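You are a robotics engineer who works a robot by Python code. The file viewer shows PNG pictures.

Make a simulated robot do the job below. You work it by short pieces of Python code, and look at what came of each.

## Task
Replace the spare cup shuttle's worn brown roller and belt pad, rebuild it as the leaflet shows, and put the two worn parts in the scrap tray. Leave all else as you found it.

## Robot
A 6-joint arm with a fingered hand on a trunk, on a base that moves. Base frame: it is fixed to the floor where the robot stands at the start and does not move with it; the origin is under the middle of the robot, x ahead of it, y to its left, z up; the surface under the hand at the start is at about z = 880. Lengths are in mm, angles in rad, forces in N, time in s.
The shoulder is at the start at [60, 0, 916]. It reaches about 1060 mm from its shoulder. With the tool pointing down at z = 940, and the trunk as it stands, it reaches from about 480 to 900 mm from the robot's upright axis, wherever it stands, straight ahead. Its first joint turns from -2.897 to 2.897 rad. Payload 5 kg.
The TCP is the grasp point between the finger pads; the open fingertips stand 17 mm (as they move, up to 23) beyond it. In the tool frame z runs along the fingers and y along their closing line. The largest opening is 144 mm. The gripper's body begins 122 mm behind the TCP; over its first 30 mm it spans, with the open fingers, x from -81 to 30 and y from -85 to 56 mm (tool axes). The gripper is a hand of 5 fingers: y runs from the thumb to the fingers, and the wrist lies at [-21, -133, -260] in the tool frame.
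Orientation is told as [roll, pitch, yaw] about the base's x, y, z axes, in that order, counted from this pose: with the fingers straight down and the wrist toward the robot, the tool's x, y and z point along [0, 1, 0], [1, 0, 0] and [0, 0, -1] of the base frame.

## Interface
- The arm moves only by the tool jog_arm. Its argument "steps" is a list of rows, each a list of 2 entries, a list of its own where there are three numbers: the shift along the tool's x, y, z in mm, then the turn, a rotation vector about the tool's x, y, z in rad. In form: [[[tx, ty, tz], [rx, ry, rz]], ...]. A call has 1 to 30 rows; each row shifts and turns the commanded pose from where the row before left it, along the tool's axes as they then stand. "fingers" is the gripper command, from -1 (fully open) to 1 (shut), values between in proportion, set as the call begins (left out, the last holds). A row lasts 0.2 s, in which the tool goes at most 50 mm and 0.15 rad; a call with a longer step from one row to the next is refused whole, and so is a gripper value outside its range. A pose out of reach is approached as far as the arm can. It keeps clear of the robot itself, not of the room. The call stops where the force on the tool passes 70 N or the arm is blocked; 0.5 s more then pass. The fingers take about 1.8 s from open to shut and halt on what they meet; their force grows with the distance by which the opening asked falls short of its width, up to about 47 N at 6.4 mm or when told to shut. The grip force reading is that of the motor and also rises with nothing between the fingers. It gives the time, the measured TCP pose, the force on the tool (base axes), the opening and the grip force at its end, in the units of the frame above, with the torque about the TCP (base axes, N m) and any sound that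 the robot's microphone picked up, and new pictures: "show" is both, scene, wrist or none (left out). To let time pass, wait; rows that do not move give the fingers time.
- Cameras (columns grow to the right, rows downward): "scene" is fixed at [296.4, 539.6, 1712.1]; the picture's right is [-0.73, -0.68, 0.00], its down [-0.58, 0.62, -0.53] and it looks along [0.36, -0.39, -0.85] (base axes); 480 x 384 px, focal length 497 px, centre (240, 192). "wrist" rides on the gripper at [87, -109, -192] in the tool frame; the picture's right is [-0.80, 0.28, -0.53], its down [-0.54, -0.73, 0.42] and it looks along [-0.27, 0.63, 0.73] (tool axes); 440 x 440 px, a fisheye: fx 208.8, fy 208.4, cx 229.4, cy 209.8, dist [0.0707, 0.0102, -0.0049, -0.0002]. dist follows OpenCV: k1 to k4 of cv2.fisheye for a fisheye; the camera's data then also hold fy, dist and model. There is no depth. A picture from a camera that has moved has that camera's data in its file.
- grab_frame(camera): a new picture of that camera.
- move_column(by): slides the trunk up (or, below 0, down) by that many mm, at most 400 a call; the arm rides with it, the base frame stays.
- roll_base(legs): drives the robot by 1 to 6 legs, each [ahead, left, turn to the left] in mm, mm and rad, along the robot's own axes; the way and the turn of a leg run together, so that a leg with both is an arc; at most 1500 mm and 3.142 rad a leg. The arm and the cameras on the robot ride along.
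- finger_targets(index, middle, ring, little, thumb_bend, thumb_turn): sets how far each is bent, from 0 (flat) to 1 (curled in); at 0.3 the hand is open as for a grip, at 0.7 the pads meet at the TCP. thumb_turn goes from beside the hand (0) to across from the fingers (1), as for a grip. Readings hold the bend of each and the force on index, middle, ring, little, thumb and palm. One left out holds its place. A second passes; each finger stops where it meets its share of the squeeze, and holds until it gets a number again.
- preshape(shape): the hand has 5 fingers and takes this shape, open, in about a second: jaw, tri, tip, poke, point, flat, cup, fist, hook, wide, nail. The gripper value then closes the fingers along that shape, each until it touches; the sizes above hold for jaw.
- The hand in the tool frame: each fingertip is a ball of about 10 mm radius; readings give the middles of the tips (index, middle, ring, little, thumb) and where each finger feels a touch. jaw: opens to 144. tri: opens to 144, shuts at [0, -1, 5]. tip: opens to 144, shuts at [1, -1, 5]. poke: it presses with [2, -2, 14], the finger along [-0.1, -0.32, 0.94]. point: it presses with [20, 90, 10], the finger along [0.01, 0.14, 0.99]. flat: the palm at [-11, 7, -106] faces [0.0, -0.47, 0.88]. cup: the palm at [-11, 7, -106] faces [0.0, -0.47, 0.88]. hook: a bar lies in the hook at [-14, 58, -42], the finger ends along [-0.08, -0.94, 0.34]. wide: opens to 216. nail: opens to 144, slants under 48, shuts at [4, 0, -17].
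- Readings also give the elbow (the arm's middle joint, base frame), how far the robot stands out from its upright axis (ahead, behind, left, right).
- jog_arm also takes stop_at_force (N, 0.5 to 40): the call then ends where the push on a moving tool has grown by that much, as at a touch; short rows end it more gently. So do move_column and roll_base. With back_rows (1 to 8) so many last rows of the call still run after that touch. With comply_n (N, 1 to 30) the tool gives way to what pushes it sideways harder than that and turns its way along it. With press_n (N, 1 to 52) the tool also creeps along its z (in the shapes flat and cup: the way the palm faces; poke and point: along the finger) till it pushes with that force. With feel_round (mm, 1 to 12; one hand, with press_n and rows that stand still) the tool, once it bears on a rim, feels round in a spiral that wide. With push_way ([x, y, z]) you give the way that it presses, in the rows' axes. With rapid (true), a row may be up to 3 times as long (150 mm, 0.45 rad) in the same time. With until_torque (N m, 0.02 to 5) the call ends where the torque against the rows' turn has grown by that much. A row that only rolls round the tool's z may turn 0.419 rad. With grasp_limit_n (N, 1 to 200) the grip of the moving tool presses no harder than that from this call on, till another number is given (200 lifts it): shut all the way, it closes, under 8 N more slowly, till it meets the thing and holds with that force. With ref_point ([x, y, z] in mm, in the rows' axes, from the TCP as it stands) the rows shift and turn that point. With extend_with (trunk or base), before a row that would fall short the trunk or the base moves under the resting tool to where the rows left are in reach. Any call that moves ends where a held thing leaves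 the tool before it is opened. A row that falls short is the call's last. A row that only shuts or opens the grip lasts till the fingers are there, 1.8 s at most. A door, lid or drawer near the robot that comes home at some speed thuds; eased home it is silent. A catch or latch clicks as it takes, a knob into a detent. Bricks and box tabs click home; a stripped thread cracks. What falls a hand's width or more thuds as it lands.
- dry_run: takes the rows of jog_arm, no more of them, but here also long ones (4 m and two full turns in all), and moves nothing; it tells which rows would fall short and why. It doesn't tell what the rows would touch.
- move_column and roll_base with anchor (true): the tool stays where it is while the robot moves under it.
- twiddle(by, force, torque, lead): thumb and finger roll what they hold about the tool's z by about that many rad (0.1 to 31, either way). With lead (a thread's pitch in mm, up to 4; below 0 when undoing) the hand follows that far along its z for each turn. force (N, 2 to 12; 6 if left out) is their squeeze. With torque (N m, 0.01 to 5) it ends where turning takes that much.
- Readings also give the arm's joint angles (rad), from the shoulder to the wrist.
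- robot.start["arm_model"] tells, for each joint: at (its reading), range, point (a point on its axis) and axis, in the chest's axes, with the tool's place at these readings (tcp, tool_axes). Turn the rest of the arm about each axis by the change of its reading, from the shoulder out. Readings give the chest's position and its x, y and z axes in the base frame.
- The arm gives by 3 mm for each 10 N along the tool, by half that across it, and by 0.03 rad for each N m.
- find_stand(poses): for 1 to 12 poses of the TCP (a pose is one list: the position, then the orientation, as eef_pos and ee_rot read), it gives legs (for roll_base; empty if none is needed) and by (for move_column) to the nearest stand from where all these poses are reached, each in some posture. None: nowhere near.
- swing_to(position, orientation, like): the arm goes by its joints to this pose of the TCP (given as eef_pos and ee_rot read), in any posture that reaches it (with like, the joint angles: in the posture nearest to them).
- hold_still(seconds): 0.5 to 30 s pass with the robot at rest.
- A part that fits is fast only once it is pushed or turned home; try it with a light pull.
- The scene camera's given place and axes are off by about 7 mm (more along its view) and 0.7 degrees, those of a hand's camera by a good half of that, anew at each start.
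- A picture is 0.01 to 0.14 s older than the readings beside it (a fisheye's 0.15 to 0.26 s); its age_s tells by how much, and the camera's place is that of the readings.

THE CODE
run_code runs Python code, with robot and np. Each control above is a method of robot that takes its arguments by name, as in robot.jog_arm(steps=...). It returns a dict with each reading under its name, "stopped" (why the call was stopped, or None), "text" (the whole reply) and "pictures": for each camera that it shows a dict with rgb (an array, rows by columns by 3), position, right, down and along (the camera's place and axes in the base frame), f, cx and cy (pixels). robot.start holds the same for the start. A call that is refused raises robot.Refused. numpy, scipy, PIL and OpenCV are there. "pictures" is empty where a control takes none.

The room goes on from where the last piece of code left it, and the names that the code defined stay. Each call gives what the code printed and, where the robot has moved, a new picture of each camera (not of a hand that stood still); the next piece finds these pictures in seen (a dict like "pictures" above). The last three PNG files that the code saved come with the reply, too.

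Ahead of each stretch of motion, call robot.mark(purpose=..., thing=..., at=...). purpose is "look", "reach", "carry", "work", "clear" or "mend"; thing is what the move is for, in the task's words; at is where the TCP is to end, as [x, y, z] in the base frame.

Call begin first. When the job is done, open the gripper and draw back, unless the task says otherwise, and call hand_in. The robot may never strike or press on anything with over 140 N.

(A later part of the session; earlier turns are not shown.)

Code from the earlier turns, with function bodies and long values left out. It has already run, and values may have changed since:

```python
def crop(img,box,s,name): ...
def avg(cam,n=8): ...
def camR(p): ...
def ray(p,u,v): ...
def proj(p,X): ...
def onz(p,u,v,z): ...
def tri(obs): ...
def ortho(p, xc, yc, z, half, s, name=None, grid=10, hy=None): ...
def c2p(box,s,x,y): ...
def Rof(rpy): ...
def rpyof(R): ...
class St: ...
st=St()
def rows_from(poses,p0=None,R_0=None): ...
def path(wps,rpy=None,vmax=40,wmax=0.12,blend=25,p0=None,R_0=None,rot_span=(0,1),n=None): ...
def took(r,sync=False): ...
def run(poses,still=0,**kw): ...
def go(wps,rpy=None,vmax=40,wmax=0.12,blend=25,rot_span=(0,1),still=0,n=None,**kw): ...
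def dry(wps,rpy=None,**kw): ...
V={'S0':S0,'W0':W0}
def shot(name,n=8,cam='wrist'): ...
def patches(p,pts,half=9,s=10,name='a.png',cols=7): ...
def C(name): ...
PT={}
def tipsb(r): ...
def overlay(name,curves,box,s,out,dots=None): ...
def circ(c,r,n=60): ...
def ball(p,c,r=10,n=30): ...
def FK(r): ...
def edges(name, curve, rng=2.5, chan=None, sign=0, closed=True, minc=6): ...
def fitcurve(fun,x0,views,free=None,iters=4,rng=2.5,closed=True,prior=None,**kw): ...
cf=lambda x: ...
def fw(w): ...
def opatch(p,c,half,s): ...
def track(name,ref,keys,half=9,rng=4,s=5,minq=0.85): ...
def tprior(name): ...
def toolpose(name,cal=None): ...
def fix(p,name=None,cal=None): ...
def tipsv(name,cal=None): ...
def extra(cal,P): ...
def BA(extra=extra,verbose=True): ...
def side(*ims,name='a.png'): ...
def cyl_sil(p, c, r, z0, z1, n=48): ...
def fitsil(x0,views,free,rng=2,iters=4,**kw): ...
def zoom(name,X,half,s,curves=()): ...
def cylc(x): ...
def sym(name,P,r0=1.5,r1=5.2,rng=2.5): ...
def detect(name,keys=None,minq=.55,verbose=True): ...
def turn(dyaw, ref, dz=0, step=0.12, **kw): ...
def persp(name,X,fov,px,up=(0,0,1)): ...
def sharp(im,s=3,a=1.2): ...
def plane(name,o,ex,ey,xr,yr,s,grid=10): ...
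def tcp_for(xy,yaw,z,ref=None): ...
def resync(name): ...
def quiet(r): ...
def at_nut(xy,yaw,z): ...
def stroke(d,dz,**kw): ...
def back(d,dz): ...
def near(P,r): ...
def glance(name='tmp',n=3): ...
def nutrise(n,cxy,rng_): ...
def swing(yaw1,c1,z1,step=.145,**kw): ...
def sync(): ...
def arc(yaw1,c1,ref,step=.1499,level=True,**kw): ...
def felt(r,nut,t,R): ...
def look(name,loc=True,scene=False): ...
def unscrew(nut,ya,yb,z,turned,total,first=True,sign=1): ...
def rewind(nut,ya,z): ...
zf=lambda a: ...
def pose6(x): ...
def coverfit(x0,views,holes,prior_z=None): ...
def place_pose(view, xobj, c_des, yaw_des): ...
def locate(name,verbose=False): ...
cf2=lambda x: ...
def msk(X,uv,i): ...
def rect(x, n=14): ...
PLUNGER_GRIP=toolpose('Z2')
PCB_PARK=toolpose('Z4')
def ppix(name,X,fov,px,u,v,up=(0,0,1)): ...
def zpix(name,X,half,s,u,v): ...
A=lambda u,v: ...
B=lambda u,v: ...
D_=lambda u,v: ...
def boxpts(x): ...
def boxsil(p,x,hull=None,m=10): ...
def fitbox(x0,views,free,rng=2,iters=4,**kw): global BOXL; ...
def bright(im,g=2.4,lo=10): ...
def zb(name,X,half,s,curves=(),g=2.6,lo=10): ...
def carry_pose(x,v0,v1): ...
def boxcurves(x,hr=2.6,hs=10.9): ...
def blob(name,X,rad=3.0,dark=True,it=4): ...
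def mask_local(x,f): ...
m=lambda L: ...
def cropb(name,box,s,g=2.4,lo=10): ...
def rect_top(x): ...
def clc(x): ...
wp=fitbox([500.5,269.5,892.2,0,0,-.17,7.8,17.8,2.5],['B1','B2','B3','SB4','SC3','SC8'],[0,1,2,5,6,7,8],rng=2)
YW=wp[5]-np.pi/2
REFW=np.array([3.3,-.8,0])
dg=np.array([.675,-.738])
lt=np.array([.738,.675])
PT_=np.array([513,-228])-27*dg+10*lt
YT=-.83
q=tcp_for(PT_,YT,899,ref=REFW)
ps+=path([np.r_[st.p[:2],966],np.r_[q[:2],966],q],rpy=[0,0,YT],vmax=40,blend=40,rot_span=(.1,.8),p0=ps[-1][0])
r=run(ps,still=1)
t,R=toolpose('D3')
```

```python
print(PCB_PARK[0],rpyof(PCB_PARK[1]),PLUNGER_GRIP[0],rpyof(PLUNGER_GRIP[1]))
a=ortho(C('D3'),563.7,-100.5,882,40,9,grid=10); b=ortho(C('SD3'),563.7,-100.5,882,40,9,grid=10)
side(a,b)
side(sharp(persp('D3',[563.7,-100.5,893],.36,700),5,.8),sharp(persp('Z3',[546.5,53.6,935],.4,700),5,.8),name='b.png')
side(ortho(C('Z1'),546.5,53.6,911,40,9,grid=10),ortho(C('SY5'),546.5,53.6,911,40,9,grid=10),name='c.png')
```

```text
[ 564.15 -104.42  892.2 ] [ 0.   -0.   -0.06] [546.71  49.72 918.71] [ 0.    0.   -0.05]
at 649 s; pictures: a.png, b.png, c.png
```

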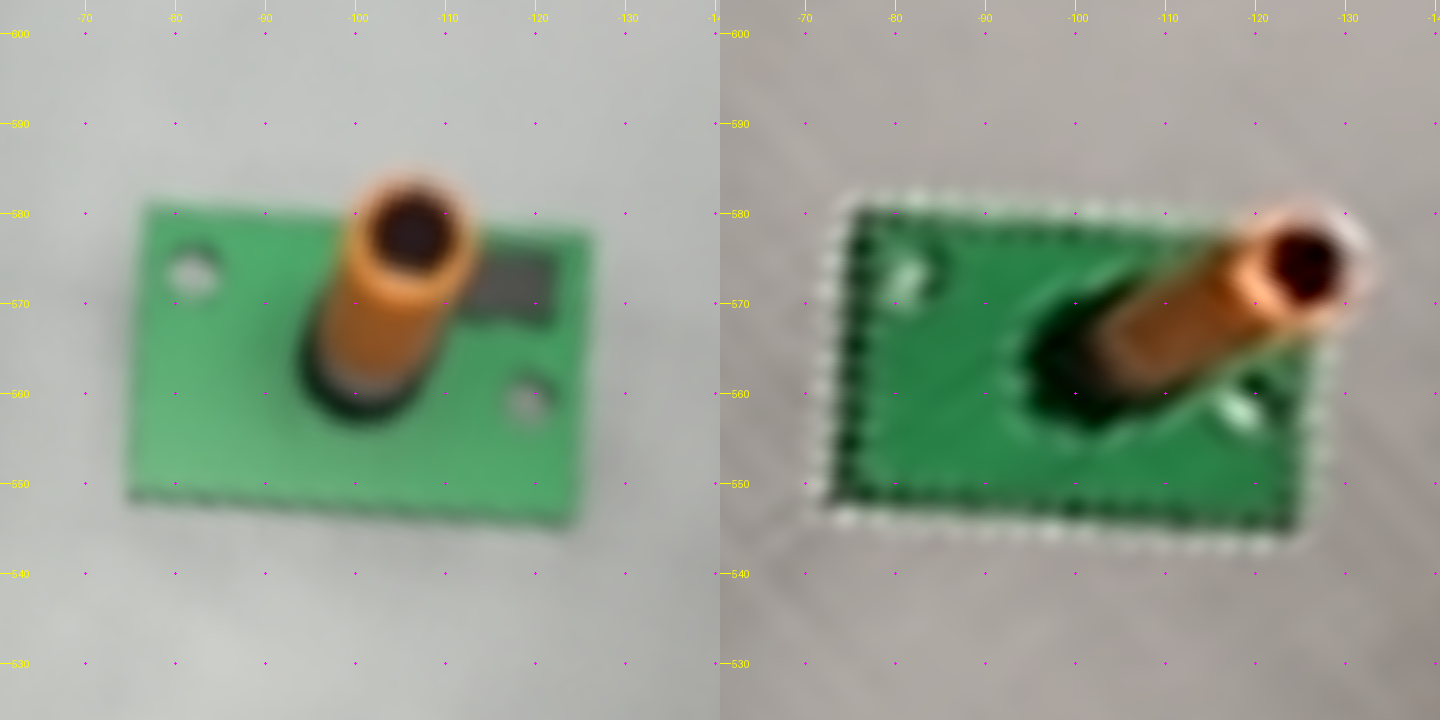

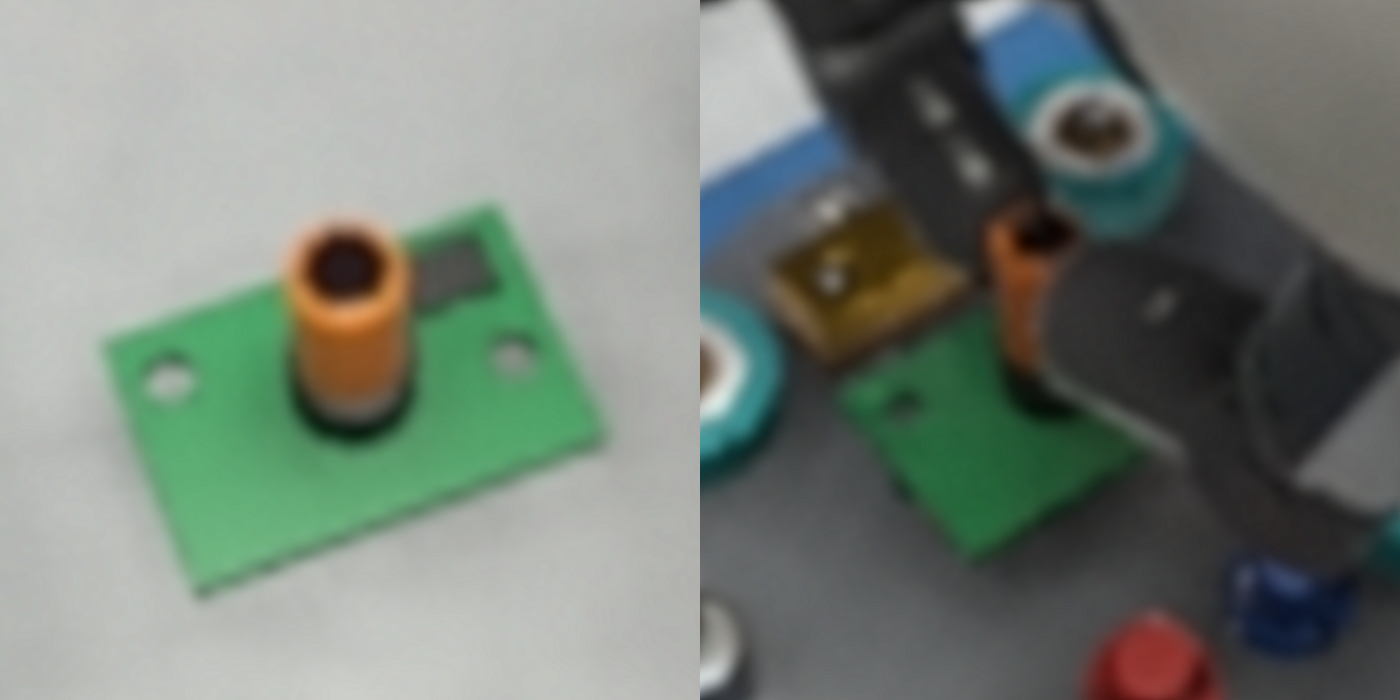

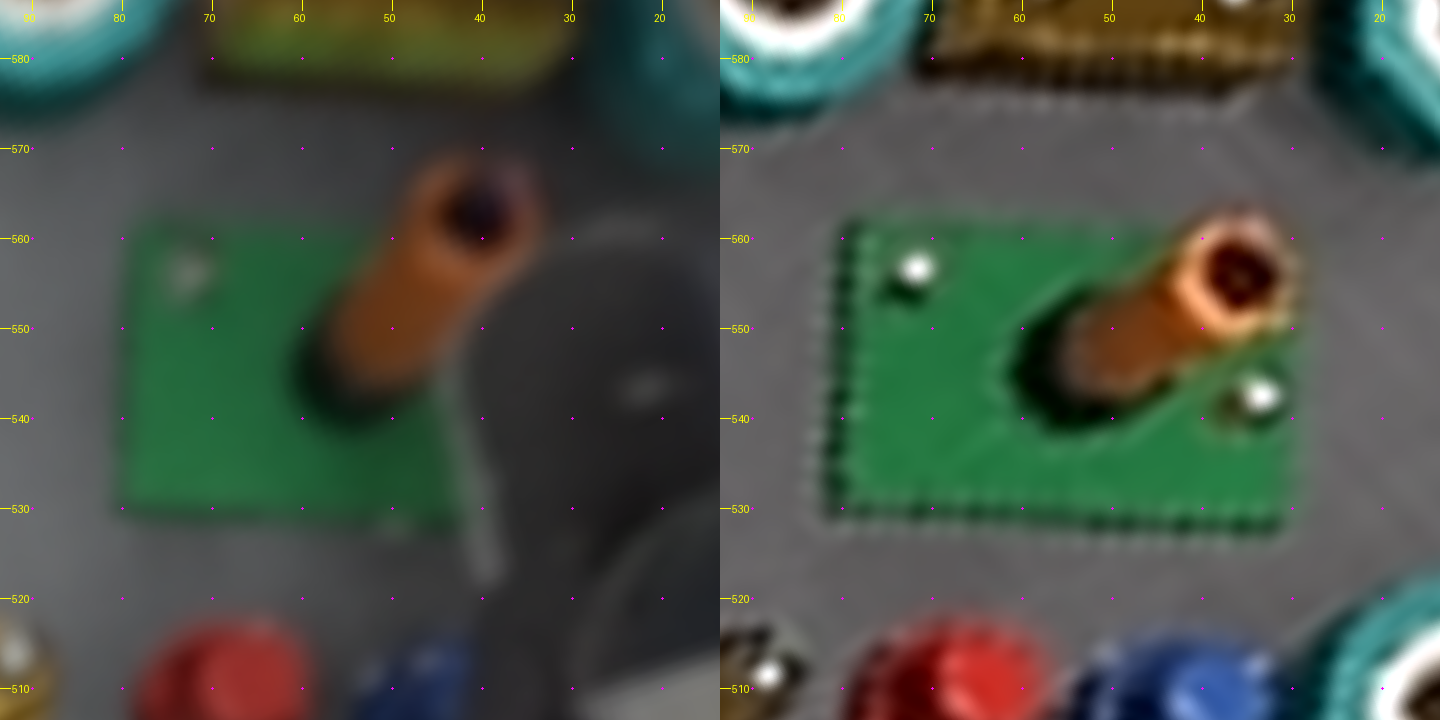

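```python
G=[-.6,1,-.4]
def bm(x,f): return mask_local(x,f)
x0=[563.2,-100.3,881,0,0,-.07,16,25,.9]
nm=lambda L:~((L[:,0]>10)&(L[:,1]<5))&~((L[:,1]<-20)&(L[:,0]>2))
bp=fitbox(x0,{'D3':bm(x0,lambda L:~((L[:,0]>10)&(L[:,1]<5)&(L[:,1]>-16))),'SD3':bm(x0,nm)},[0,1,2,5,6,7],rng=1.5,chan=G)
x0=[545.3,54.5,907.5,0,0,-.05,bp[6],bp[7],.9]
bs=fitbox(x0,{'Z1':bm(x0,lambda L:(L[:,1]>3)|((L[:,0]<0)&(L[:,1]>-8))),'SY5':bm(x0,nm),'Y4':bm(x0,lambda L:(L[:,1]>3))},[0,1,2,5],rng=1.5,chan=G,minc=3)
for v in ['D3','SD3']: print(v,sym(v,np.array([563.3,-100.4,914.5]),2,5.5))
X,e=tri([(C(v),*sym(v,np.array([563.3,-100.4,914.5]),2,5.5)[0]) for v in ['D3','SD3']]); print(X,e); PLP=X
sync()
robot.mark(purpose='carry',thing='worn belt pad',at=list(map(float,st.p+[0,0,-7])))
r=run([(st.p+[.7*i,-.9*i,-2.3*i],st.R) for i in (1,2,3)],stop_at_force=2.5)
robot.mark(purpose='clear',thing='worn belt pad',at=list(map(float,st.p+[0,0,45])))
r=run([],still=1,fingers=fw(38))
look('D4',scene=True)
side(zb('D4',np.r_[PT_,890],80,5,g=1.2,lo=0),zb('SD4',np.r_[513,-228,895],50,8,g=1.1,lo=0))
```

```text
box [ 562.88 -100.34  882.59] [ 0.    0.   -0.06] [15.67 24.75  0.9 ] [96, 81] mad 0.10
box [545.2   54.42 910.39] [ 0.    0.   -0.05] [15.67 24.75  0.9 ] [57, 77, 4] mad 0.10
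D3 ((np.float64(116.08541457743955), np.float64(213.7368687511168)), np.float64(0.9532317519187927), array([0.55, 0.42]))
SD3 ((np.float64(348.6609565727937), np.float64(132.02990503694213)), np.float64(0.9546303749084473), array([0.18, 0.42]))
[563.59 -99.9  914.7 ] [array([0.01, 0.19]), array([-0.04, -0.07])]
t 650 [501.1, -207.0, 893.2] yaw -0.828 F [-0.1, -0.4, 0.3] T [-0.02, 0.04, 0.01] w 27.6 ff [5.1, 0.1, 5.8] touch [[-2.8, 17.8, -6.8], [-3.0, -17.8, -8.1]]  stopped in row 3: the force on the tool changed by as much as was asked; the commanded pose now lies on the row's line, as far along as the tool got
t 651 [501.2, -206.9, 893.3] yaw -0.828 F [-0.04, -0.24, 0.1] T [0.03, -0.02, 0.02] w 35.3 ff [0.1, 0.1, 0.5] touch [[-5.0, -66.3, -17.0]]  
D4 2 tool [ 501.85 -206.34  893.66] [   3.08   -4.16 -829.37] corr [ 0.54 -0.09  0.31] maxres 0.91 cmd [ 501.1 -207.   893.2]
at 651 s; pictures: scene, wrist, a.png
```

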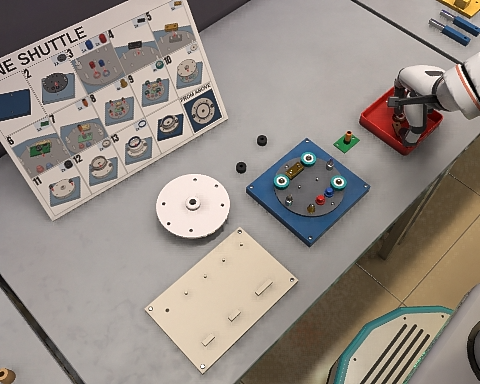

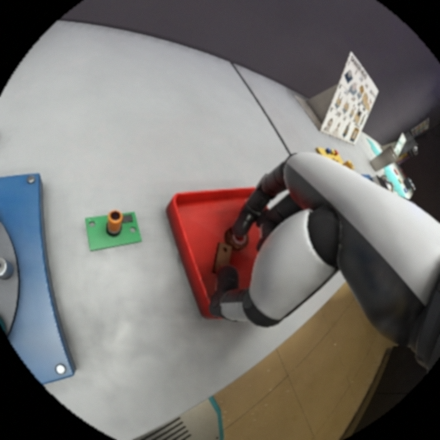

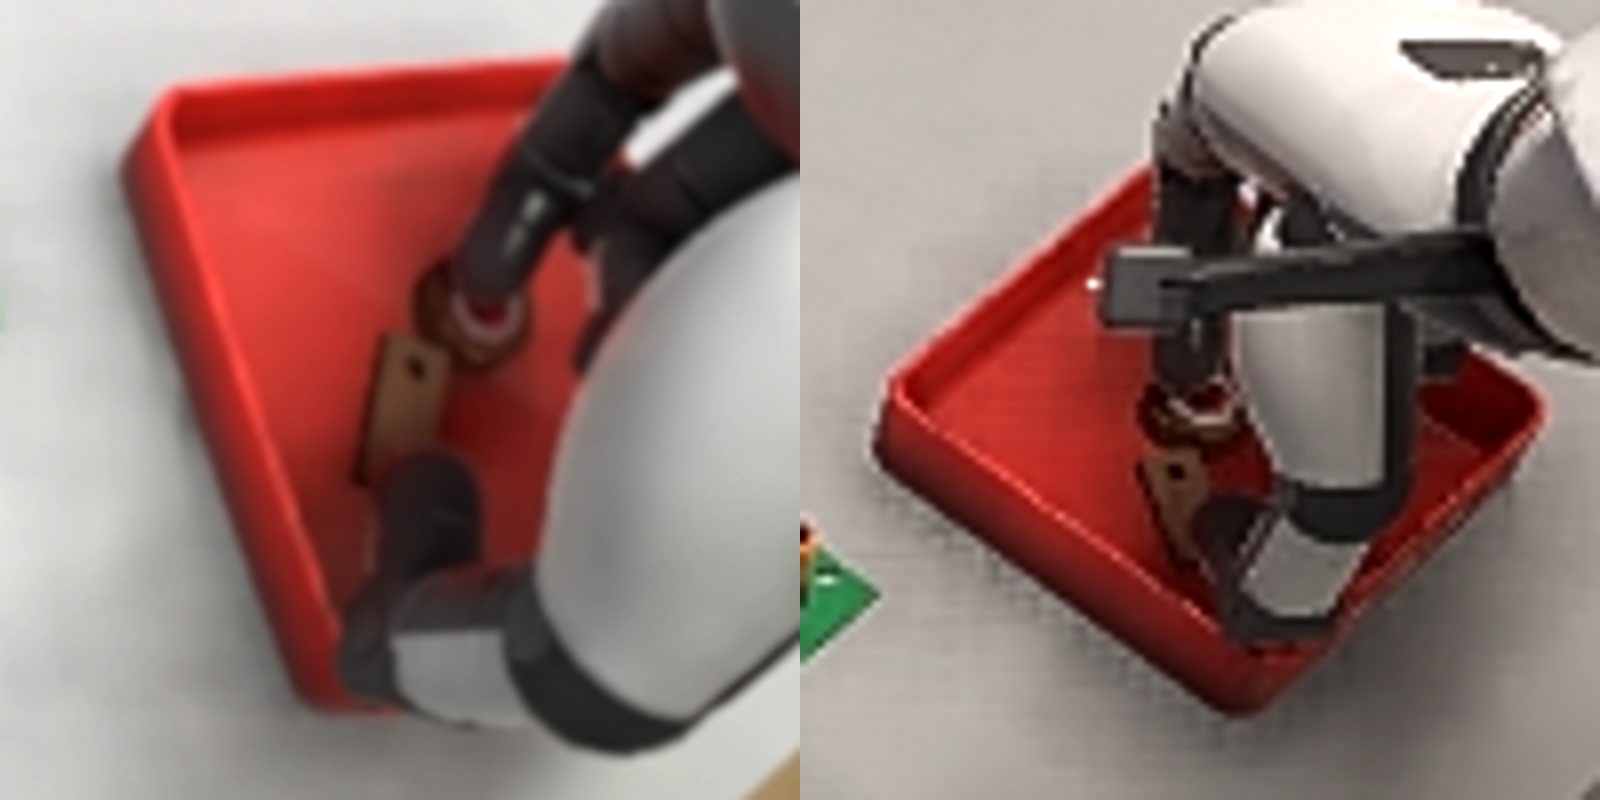

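```python
REF3=np.array([3.8,-.8,0]); sync()
PLP=np.array([563.45,-100.05]); YB=-.06
q=tcp_for(PLP,YB,905,ref=REF3)
robot.mark(purpose='reach',thing='board with plunger',at=list(map(float,tcp_for(PLP,YB,892.2,ref=REF3))))
r=go([np.r_[st.p[:2],935],np.r_[q[:2],935],q],rpy=[0,0,YB],vmax=26,wmax=.14,blend=18,rot_span=(.12,.85),still=2,fingers=fw(28))
look('D5',scene=True); t,R=toolpose('D5'); print('pinch',t+R@REF3, r['fingertips'],r.get('touch'))
side(zb('D5',np.r_[PLP,900],50,8,[circ(np.r_[PLP,914.7],6,30),boxsil(C('D5'),bp)[0]],g=1.2,lo=0),zb('SD5',np.r_[540,-160,895],70,5.7,g=1.1,lo=0))
```

```text
t 654 [564.3, -103.9, 904.3] yaw -0.058 F [0.09, -0.08, -0.01] T [0.03, 0.0, 0.01] w 28.6 ff [0.0, 0.0, 0.0] touch []  
D5 3 tool [ 562.99 -103.75  903.73] [  1.13   4.17 -57.85] corr [-0.89 -0.16 -0.15] maxres 0.24 cmd [ 564.02 -103.89  905.  ]
pinch [562.42 -99.91 903.73] [[3.6, 24.4, -15.9], [-12.6, -6.0, -67.5], [-34.3, -10.1, -77.8], [-51.7, -11.7, -88.0], [3.4, -26.1, -18.0]] None
at 654 s; pictures: scene, wrist, a.png
```

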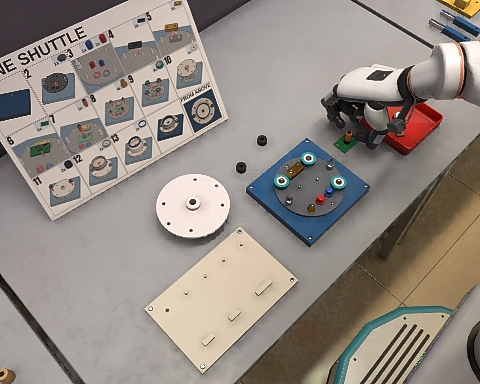

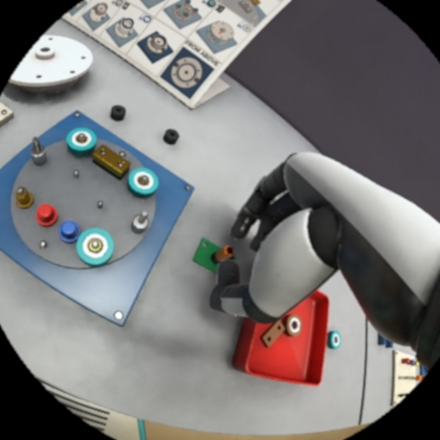

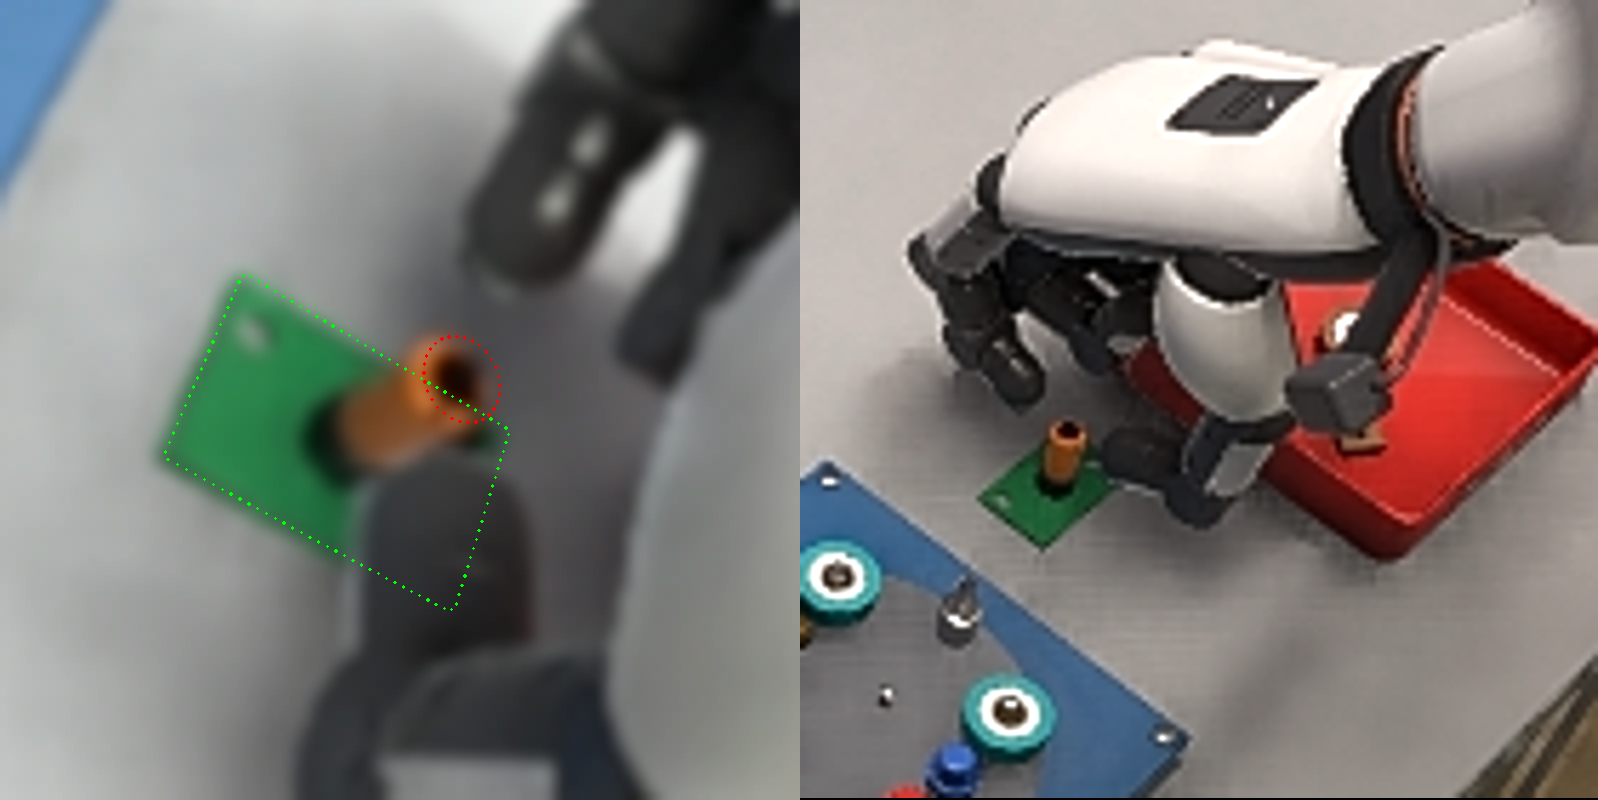

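```python
x0=bp.copy(); b5=fitbox(x0,{'D5':bm(x0,lambda L:(L[:,1]>3))},[0,1],rng=1.5,chan=G)
s=sym('D5',np.r_[PLP,914.7],2,5.5); print(s)
off=(b5[:2]-bp[:2]+s[2])/2; print(off)
t,R=toolpose('D5'); st.p=t.copy(); st.R=R.copy()
r=go([tcp_for(PLP+off,YB,892.6,ref=REF3)],rpy=[0,0,YB],n=3,still=1)
look('D6'); t,R=toolpose('D6'); st.p=t.copy(); st.R=R.copy()
s=sym('D6',np.r_[PLP+off,914.7],2,5.5); b6=fitbox(x0,{'D6':bm(x0,lambda L:(L[:,1]>8))},[0,1],rng=1.5,chan=G); print(s)
print('pinch',t+R@REF3,'plunger',PLP+off+s[2],PLP+b6[:2]-bp[:2])
side(zb('D6',np.r_[PLP,900],50,8,[circ(np.r_[PLP+off,914.7],6,30),boxsil(C('D6'),b6)[0]],g=1.2,lo=0))
```

```text
box [562.27 -99.83 882.59] [ 0.    0.   -0.06] [15.67 24.75  0.9 ] [51] mad 0.18
((np.float64(229.371427851513), np.float64(249.99514612756036)), np.float64(0.8851182460784912), array([-0.63,  1.04]))
[-0.62  0.77]
t 655 [563.0, -103.2, 892.1] yaw -0.06 F [-0.3, 0.6, -0.7] T [0.02, -0.04, 0.03] w 28.6 ff [0.0, 0.0, 0.1] touch []  
D6 3 tool [ 564.34 -102.73  891.86] [  1.97   3.78 -60.12] corr [1.05 0.05 0.7 ] maxres 0.22 cmd [ 563.4  -103.12  892.6 ]
box [562.35 -99.98 882.59] [ 0.    0.   -0.06] [15.67 24.75  0.9 ] [43] mad 0.15
((np.float64(236.09304960991648), np.float64(248.35810888941117)), np.float64(0.8794259428977966), array([-0.09,  0.23]))
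pinch [563.77 -98.89 891.88] plunger [562.74 -99.05] [562.92 -99.7 ]
at 655 s; pictures: scene, wrist, a.png
```

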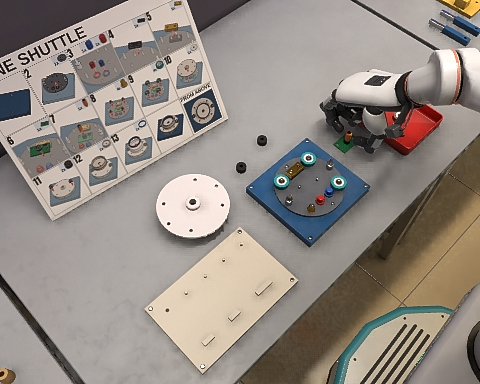

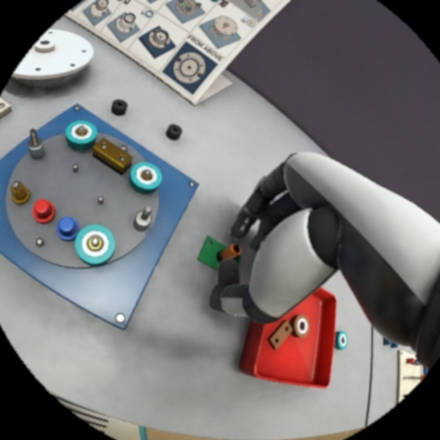

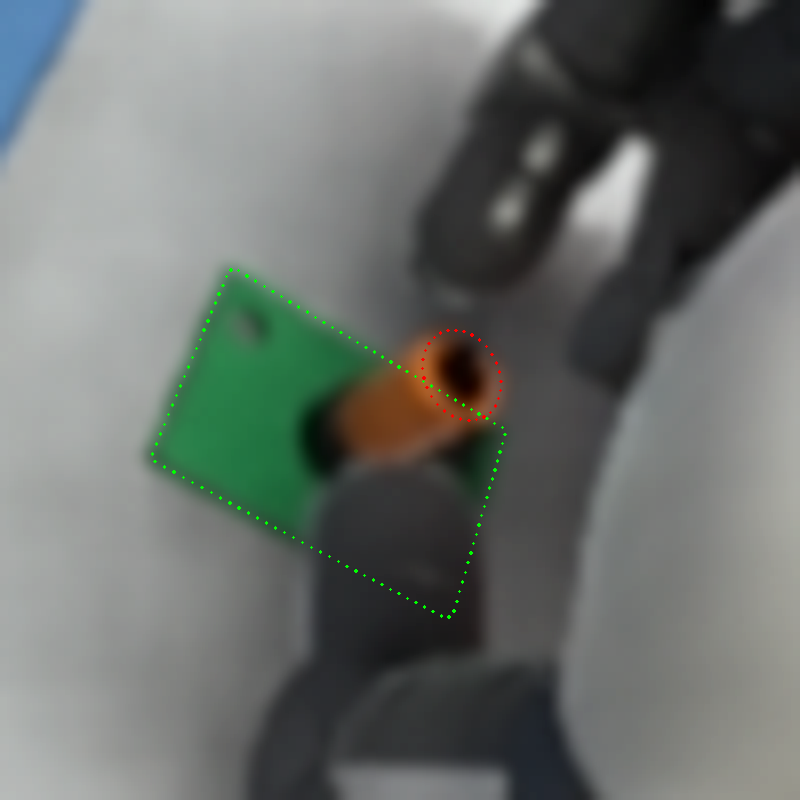

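```python
r=run([],still=1,fingers=1,grasp_limit_n=9)
look('D7',scene=True); t,R=toolpose('D7'); print('pinch',t+R@REF3, r['fingertips'],r.get('touch'))
b7=fitbox(b6,{'D7':bm(b6,lambda L:(L[:,1]>8))},[0,1,5],rng=1.5,chan=G)
side(zb('D7',np.r_[PLP,900],50,8,[boxsil(C('D7'),b7)[0]],g=1.2,lo=0),zb('Z4',np.r_[PLP,900],50,8,[boxsil(C('Z4'),b7)[0]],g=1.2,lo=0))
```

```text
t 657 [563.0, -103.3, 892.2] yaw -0.06 F [0.16, -0.05, 0.08] T [-0.01, 0.02, -0.02] w 6.7 ff [7.4, 0.0, 7.6] touch [[3.5, 4.8, -15.9], [2.4, -7.8, -17.6]]  
D7 3 tool [ 563.35 -102.64  891.9 ] [  1.82   3.77 -59.78] corr [0.02 0.25 0.67] maxres 0.24 cmd [ 564.34 -102.73  891.86]
pinch [562.77 -98.8  891.91] [[4.8, 11.6, -15.8], [-11.8, -6.0, -75.2], [-35.2, -10.5, -85.7], [-50.7, -9.9, -94.3], [3.1, -15.9, -18.1]] [[3.5, 4.8, -15.9], None, None, None, [2.4, -7.8, -17.6]]
box [560.96 -99.86 882.59] [ 0.    0.   -0.07] [15.67 24.75  0.9 ] [43] mad 0.12
at 657 s; pictures: scene, wrist, a.png
```

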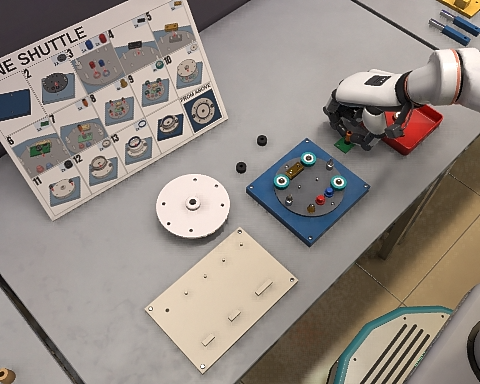

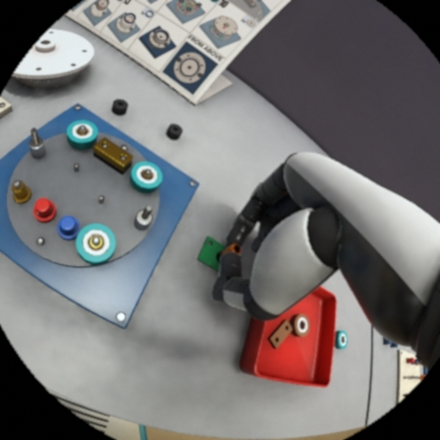

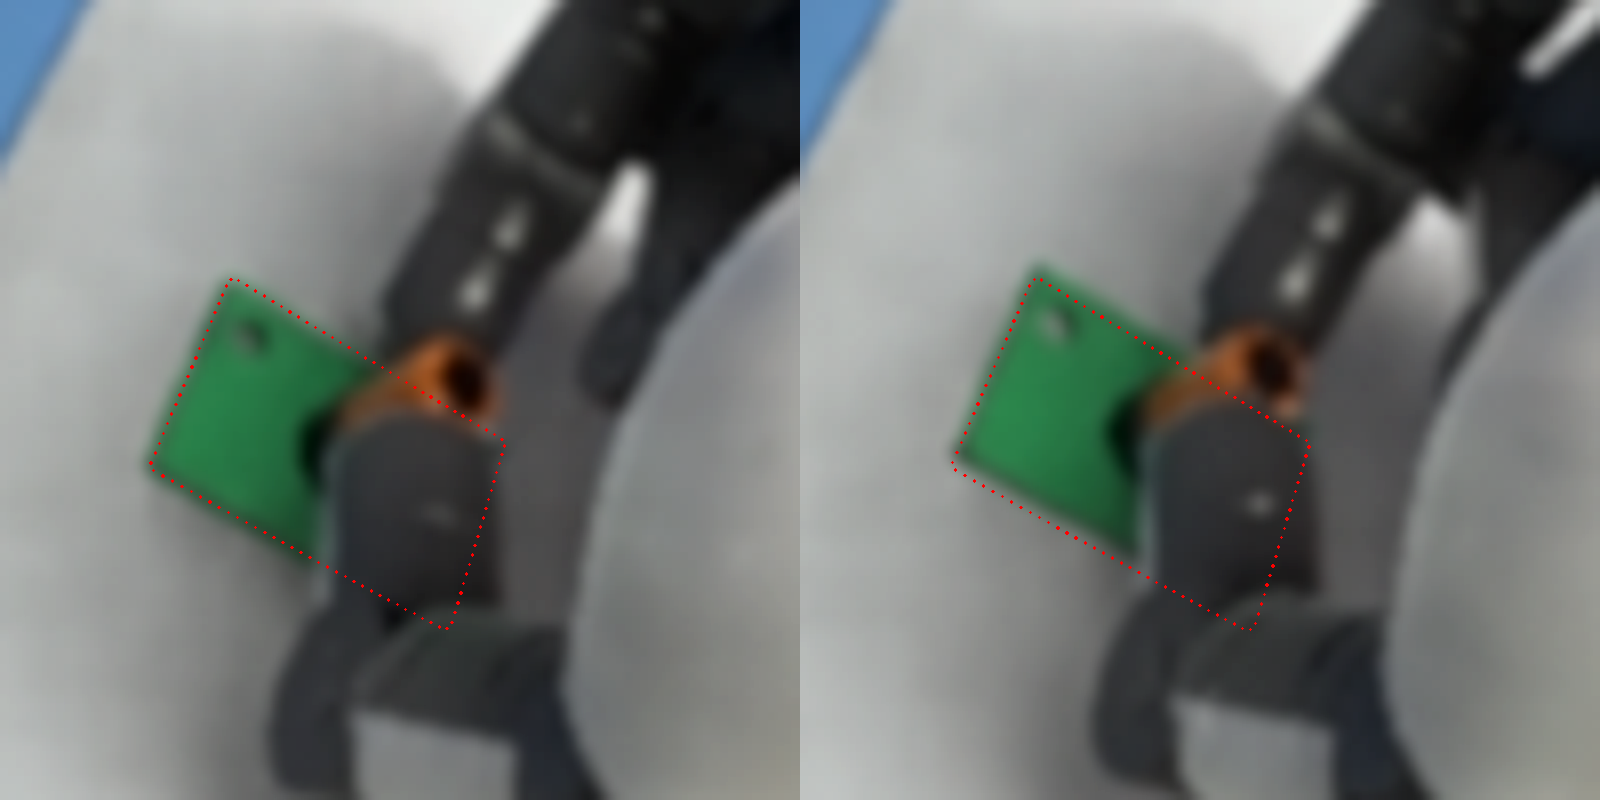

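```python
t,R=toolpose('D7'); st.p=t.copy(); st.R=R.copy()
refB=R.T@(b7[:3]-t); print(refB)
YS=st.yaw=-0.05+(rpyof(R)[2]-b7[5]); Rn=Rof([0,0,YS])
qh=np.r_[bs[:2],919.5]-Rn@refB; print(qh,YS)
robot.mark(purpose='carry',thing='board with plunger',at=list(map(float,qh-[0,0,9])))
r=go([np.r_[st.p[:2],962],np.r_[qh[:2],962],qh],rpy=[0,0,YS],vmax=28,blend=20,still=2)
look('D8',scene=True); t,R=toolpose('D8'); print('board',t+R@refB, r['fingertips'],r.get('touch'))
x=carry_pose(b7,'D7','D8')
b8=fitbox(x,{'D8':bm(x,lambda L:(L[:,1]>8)),'SD8':bm(x,lambda L:(L[:,1]>4))},[0,1,2,5],rng=1.5,chan=G,minc=3)
side(zb('D8',x[:3]+[0,0,10],45,8,[boxsil(C('D8'),b8)[0]],g=1.6,lo=0),zb('SD8',x[:3]+[0,0,10],24,15,[boxsil(C('SD8'),b8)[0]],g=1.6,lo=0))
```

```text
[ 2.62 -2.51  9.32]
[547.59  51.69 928.82] -0.04316127413460093
t 660 [549.4, 52.7, 928.7] yaw -0.043 F [0.28, 0.31, -0.37] T [0.0, 0.0, 0.02] w 6.2 ff [7.4, 0.0, 7.4] touch [[2.7, 4.0, -16.9], [3.2, -8.0, -17.0]]  
D8 5 tool [549.86  53.   928.89] [ -2.45  -8.06 -44.62] corr [0.8  0.11 0.32] maxres 0.77 cmd [547.59  51.69 928.82]
board [547.55  55.7  919.54] [[4.8, 11.6, -15.8], [-11.7, -3.7, -83.3], [-34.6, -6.6, -93.0], [-53.9, -6.8, -99.5], [3.1, -15.9, -18.1]] [[2.7, 4.0, -16.9], None, None, None, [3.2, -8.0, -17.0]]
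box [546.78  56.69 921.49] [-0.   -0.01 -0.05] [15.67 24.75  0.9 ] [45, 50] mad 0.10
at 660 s; pictures: scene, wrist, a.png
```

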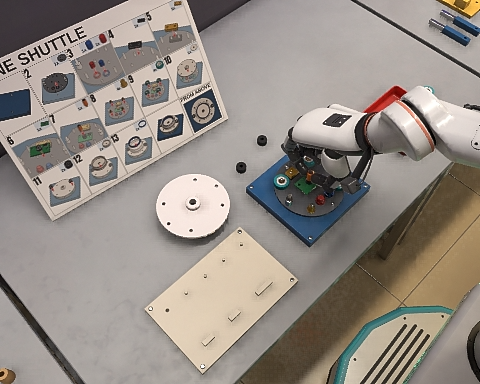

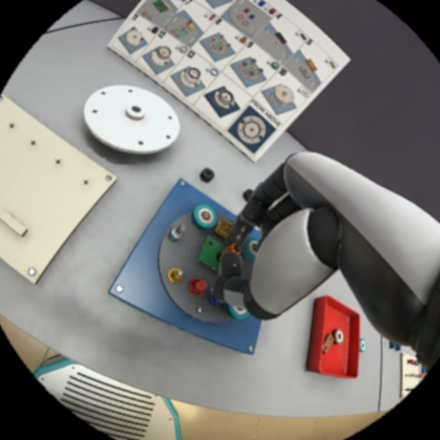

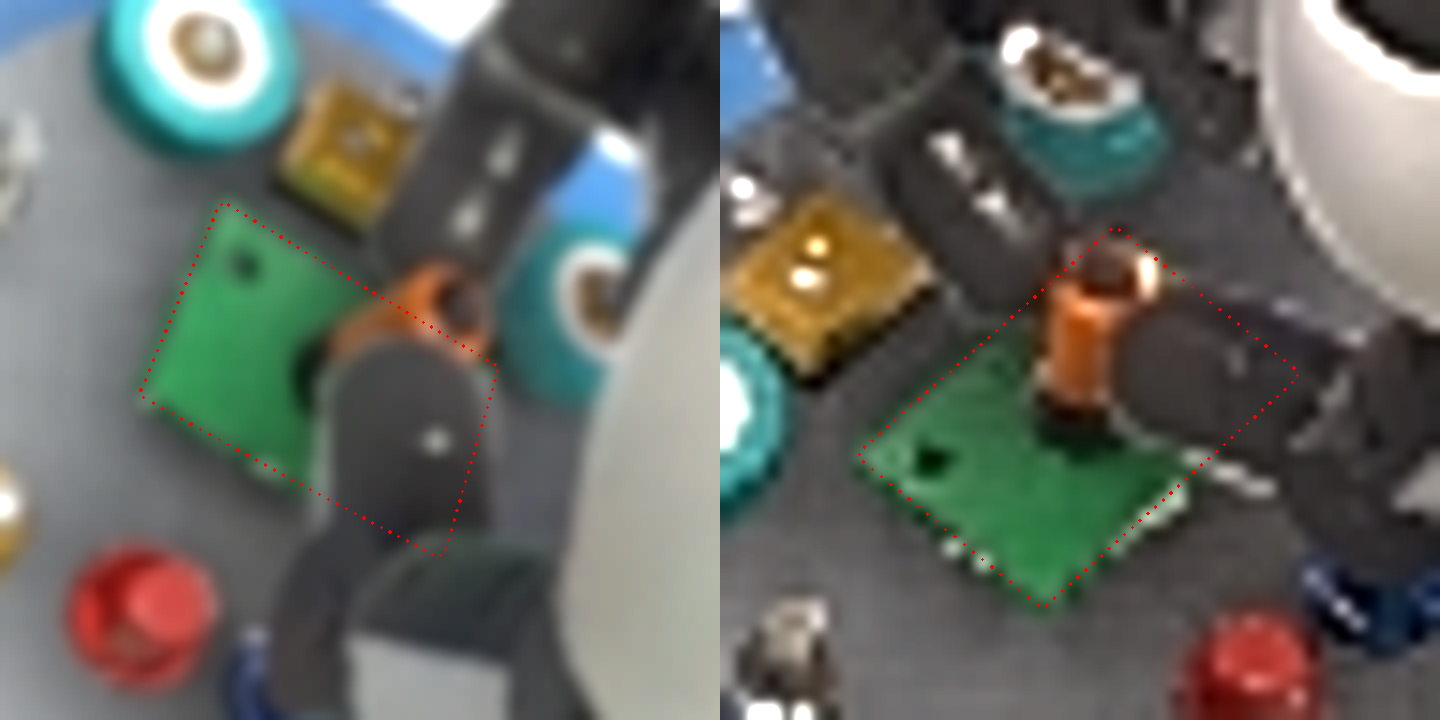

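```python
x=bs.copy(); x[2]=909.3
res={}
for v in ['Z1','Z2','SY5']:
    res[v]=fitbox(x,{v:bm(x,(lambda L:(L[:,1]>8)) if v!='SY5' else (lambda L:(L[:,1]>4)))},[0,1,5],rng=1.5,chan=G,minc=3)
x=carry_pose(b7,'D7','D8')
for v in ['D8','SD8']:
    res[v]=fitbox(x,{v:bm(x,(lambda L:(L[:,1]>8)) if v=='D8' else (lambda L:(L[:,1]>4)))},[0,1,5],rng=1.5,chan=G,minc=3)
c,R=pose6(bp); hl_=R.T@(np.array([573.3,-81.9,882])-c); print(hl_)
c,R=pose6(res['D8']); h=c+R@[hl_[0],hl_[1],.5]; print(h,onz(C('D8'),*blob('D8',h,3.),h[2]),onz(C('SD8'),*blob('SD8',h,2.),h[2]),PT['m_pcbL'])
for v in ['Z2','D8']:
    t,R=toolpose(v); print(v,R.T@(res[v][:3]-t),V[v]['r']['fingertips'][0],V[v]['r']['fingertips'][4])
```

```text
box [545.96  54.2  909.3 ] [ 0.    0.   -0.03] [15.67 24.75  0.9 ] [43] mad 0.18
box [546.21  54.34 909.3 ] [ 0.    0.   -0.04] [15.67 24.75  0.9 ] [43] mad 0.20
box [545.91  53.71 909.3 ] [ 0.    0.   -0.03] [15.67 24.75  0.9 ] [46] mad 0.10
box [547.87  56.02 919.54] [-0.   -0.01 -0.05] [15.67 24.75  0.9 ] [43] mad 0.20
box [547.86  55.97 919.54] [-0.   -0.01 -0.01] [15.67 24.75  0.9 ] [49] mad 0.20
[ 9.3  19.02 -0.59]
[558.09  74.57 920.07] [557.49  73.44 920.07] [556.6   74.09 920.07] [556.02  72.45 912.14]
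Z2 [ 4.55 -0.68  9.43] [4.9, 14.0, -16.4] [3.9, -15.0, -18.6]
D8 [ 2.95 -2.2   9.32] [4.8, 11.6, -15.8] [3.1, -15.9, -18.1]
at 660 s; pictures: none, as the robot has not moved
```

```python
t,R=toolpose('D8'); st.p=t.copy(); st.R=R.copy()
Rn=Rof([0,0,rpyof(R)[2]]); c=t+R@refB
r=go([c+[-1.3,-1.4,-4.5]-Rn@refB],rpy=Rn,n=2,still=2)
def board_check(v):
    look(v,scene=True); t,R=toolpose(v); x=carry_pose(b7,'D7',v); print('board',x[:3], st.r['fingertips'],st.r.get('touch'))
    a=fitbox(x,{v:bm(x,lambda L:(L[:,1]>8))},[0,1,5],rng=1.5,chan=G,minc=3); b=fitbox(x,{'S'+v:bm(x,lambda L:(L[:,1]>4))},[0,1,5],rng=1.5,chan=G,minc=3)
    print('off wrist',a[:2]-(res['Z1'][:2]+res['Z2'][:2])/2,'scene',b[:2]-res['SY5'][:2])
    c,R=pose6(a); h=c+R@[hl_[0],hl_[1],.5]; print('hole off',onz(C(v),*blob(v,h,3.),h[2])-PT['m_pcbL'],onz(C('S'+v),*blob('S'+v,h,2.),h[2])-PT['m_pcbL'])
    y=res['Z2'].copy(); y[2]=x[2]
    side(zb(v,x[:3]+[0,0,10],45,8,[boxsil(C(v),y)[0]],g=1.6,lo=0),zb('S'+v,x[:3]+[0,0,10],24,15,[boxsil(C('S'+v),y)[0]],g=1.6,lo=0))
board_check('D9')
```

```text
t 660 [547.2, 51.1, 924.5] yaw -0.045 F [0.05, 0.12, 0.39] T [0.0, 0.01, 0.01] w 6.2 ff [7.6, 0.1, 7.6] touch [[2.7, 3.6, -16.2], [2.5, -8.1, -18.1]]  
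D9 5 tool [547.54  52.09 924.95] [  5.05  -1.93 -45.22] corr [0.29 0.73 0.44] maxres 0.36 cmd [548.64  51.57 924.37]
board [545.17  54.87 915.64] [[4.8, 11.6, -15.8], [-11.7, -3.7, -83.3], [-34.6, -6.6, -93.0], [-53.9, -6.8, -99.5], [3.1, -15.9, -18.1]] [[2.7, 3.6, -16.2], None, None, None, [2.5, -8.1, -18.1]]
box [545.8   55.1  915.64] [ 0.   -0.01 -0.04] [15.67 24.75  0.9 ] [43] mad 0.11
box [545.41  54.78 915.64] [ 0.   -0.01 -0.04] [15.67 24.75  0.9 ] [49] mad 0.20
off wrist [-0.28  0.83] scene [-0.5   1.07]
hole off [ 0.02 -1.31  4.11] [-0.24 -0.88  4.11]
at 661 s; pictures: scene, wrist, a.png
```

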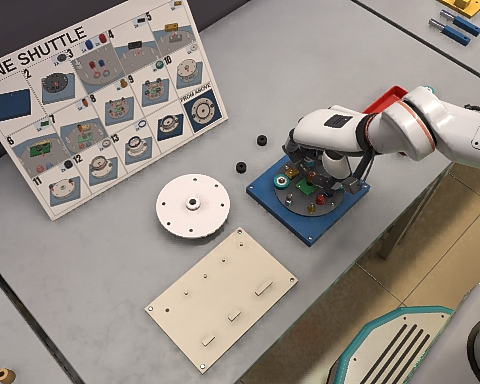

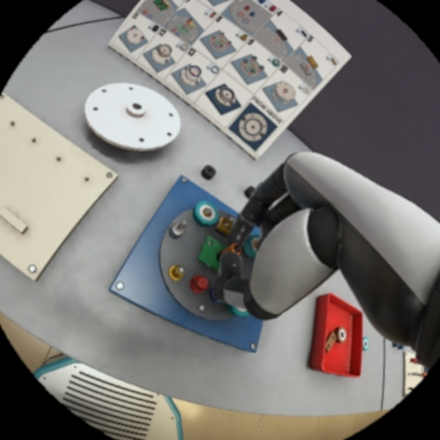

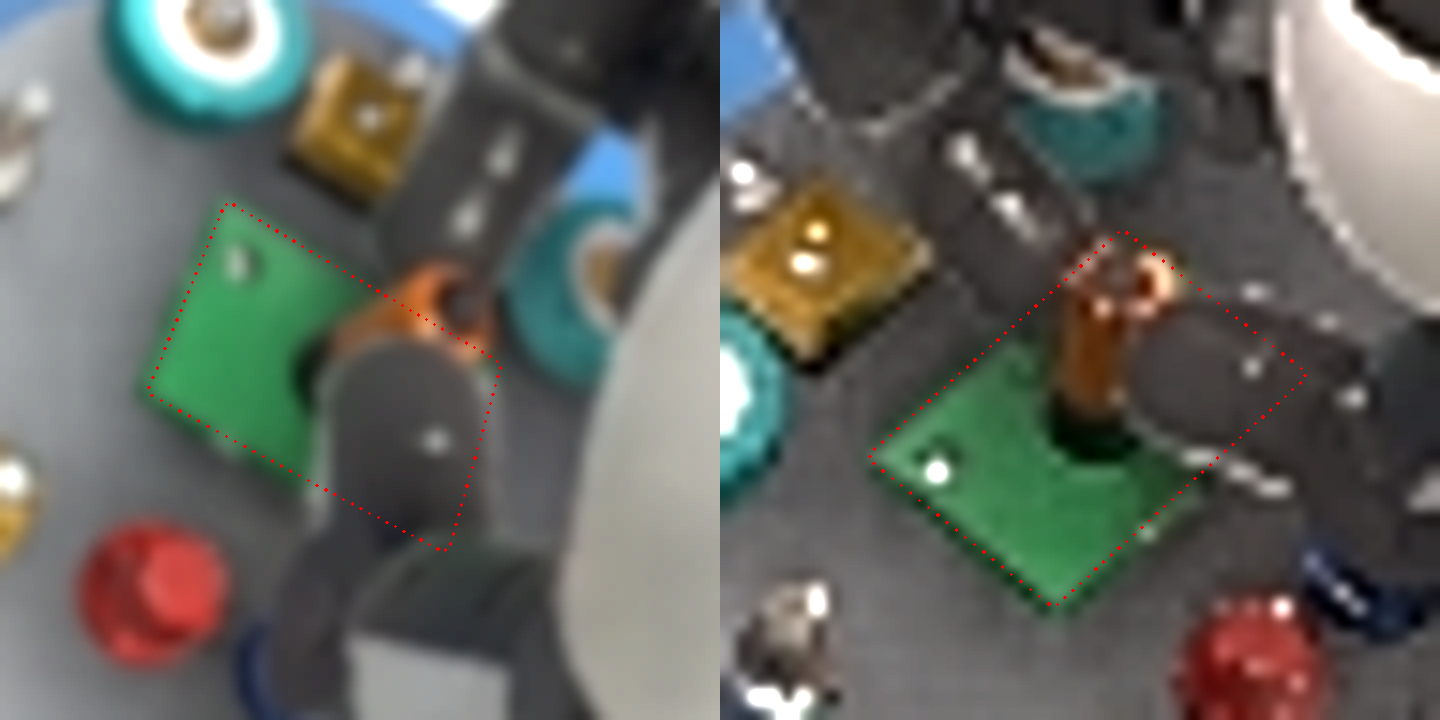

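```python
t,R=toolpose('D9'); st.p=t.copy(); st.R=R.copy()
a=t+[.25,-.6,-1.2]
r=run([(a+[0,0,-1.25*i],R) for i in range(6)],still=2,stop_at_force=5)
board_check('E1')
```

```text
t 662 [548.2, 51.1, 917.4] yaw -0.045 F [0.37, 0.09, 0.45] T [0.0, 0.01, 0.03] w 6.2 ff [7.5, 0.0, 7.5] touch [[2.9, 4.0, -16.2], [3.2, -7.2, -18.2]]  
E1 5 tool [548.45  51.1  917.41] [  4.21  -2.25 -44.79] corr [ 0.05  0.14 -0.26] maxres 0.38 cmd [547.79  51.49 917.5 ]
board [546.08  53.86 908.09] [[4.8, 11.6, -15.8], [-11.7, -3.7, -83.3], [-34.6, -6.6, -93.0], [-53.9, -6.8, -99.5], [3.1, -15.9, -18.1]] [[2.9, 4.0, -16.2], None, None, None, [3.2, -7.2, -18.2]]
box [546.74  53.93 908.09] [ 0.   -0.01 -0.05] [15.67 24.75  0.9 ] [43] mad 0.20
box [546.4   53.92 908.09] [ 0.   -0.01 -0.06] [15.67 24.75  0.9 ] [47] mad 0.09
off wrist [ 0.65 -0.34] scene [0.49 0.21]
hole off [ 1.41  4.38 -3.45] [-0.47  0.35 -3.45]
at 662 s; pictures: scene, wrist, a.png
```

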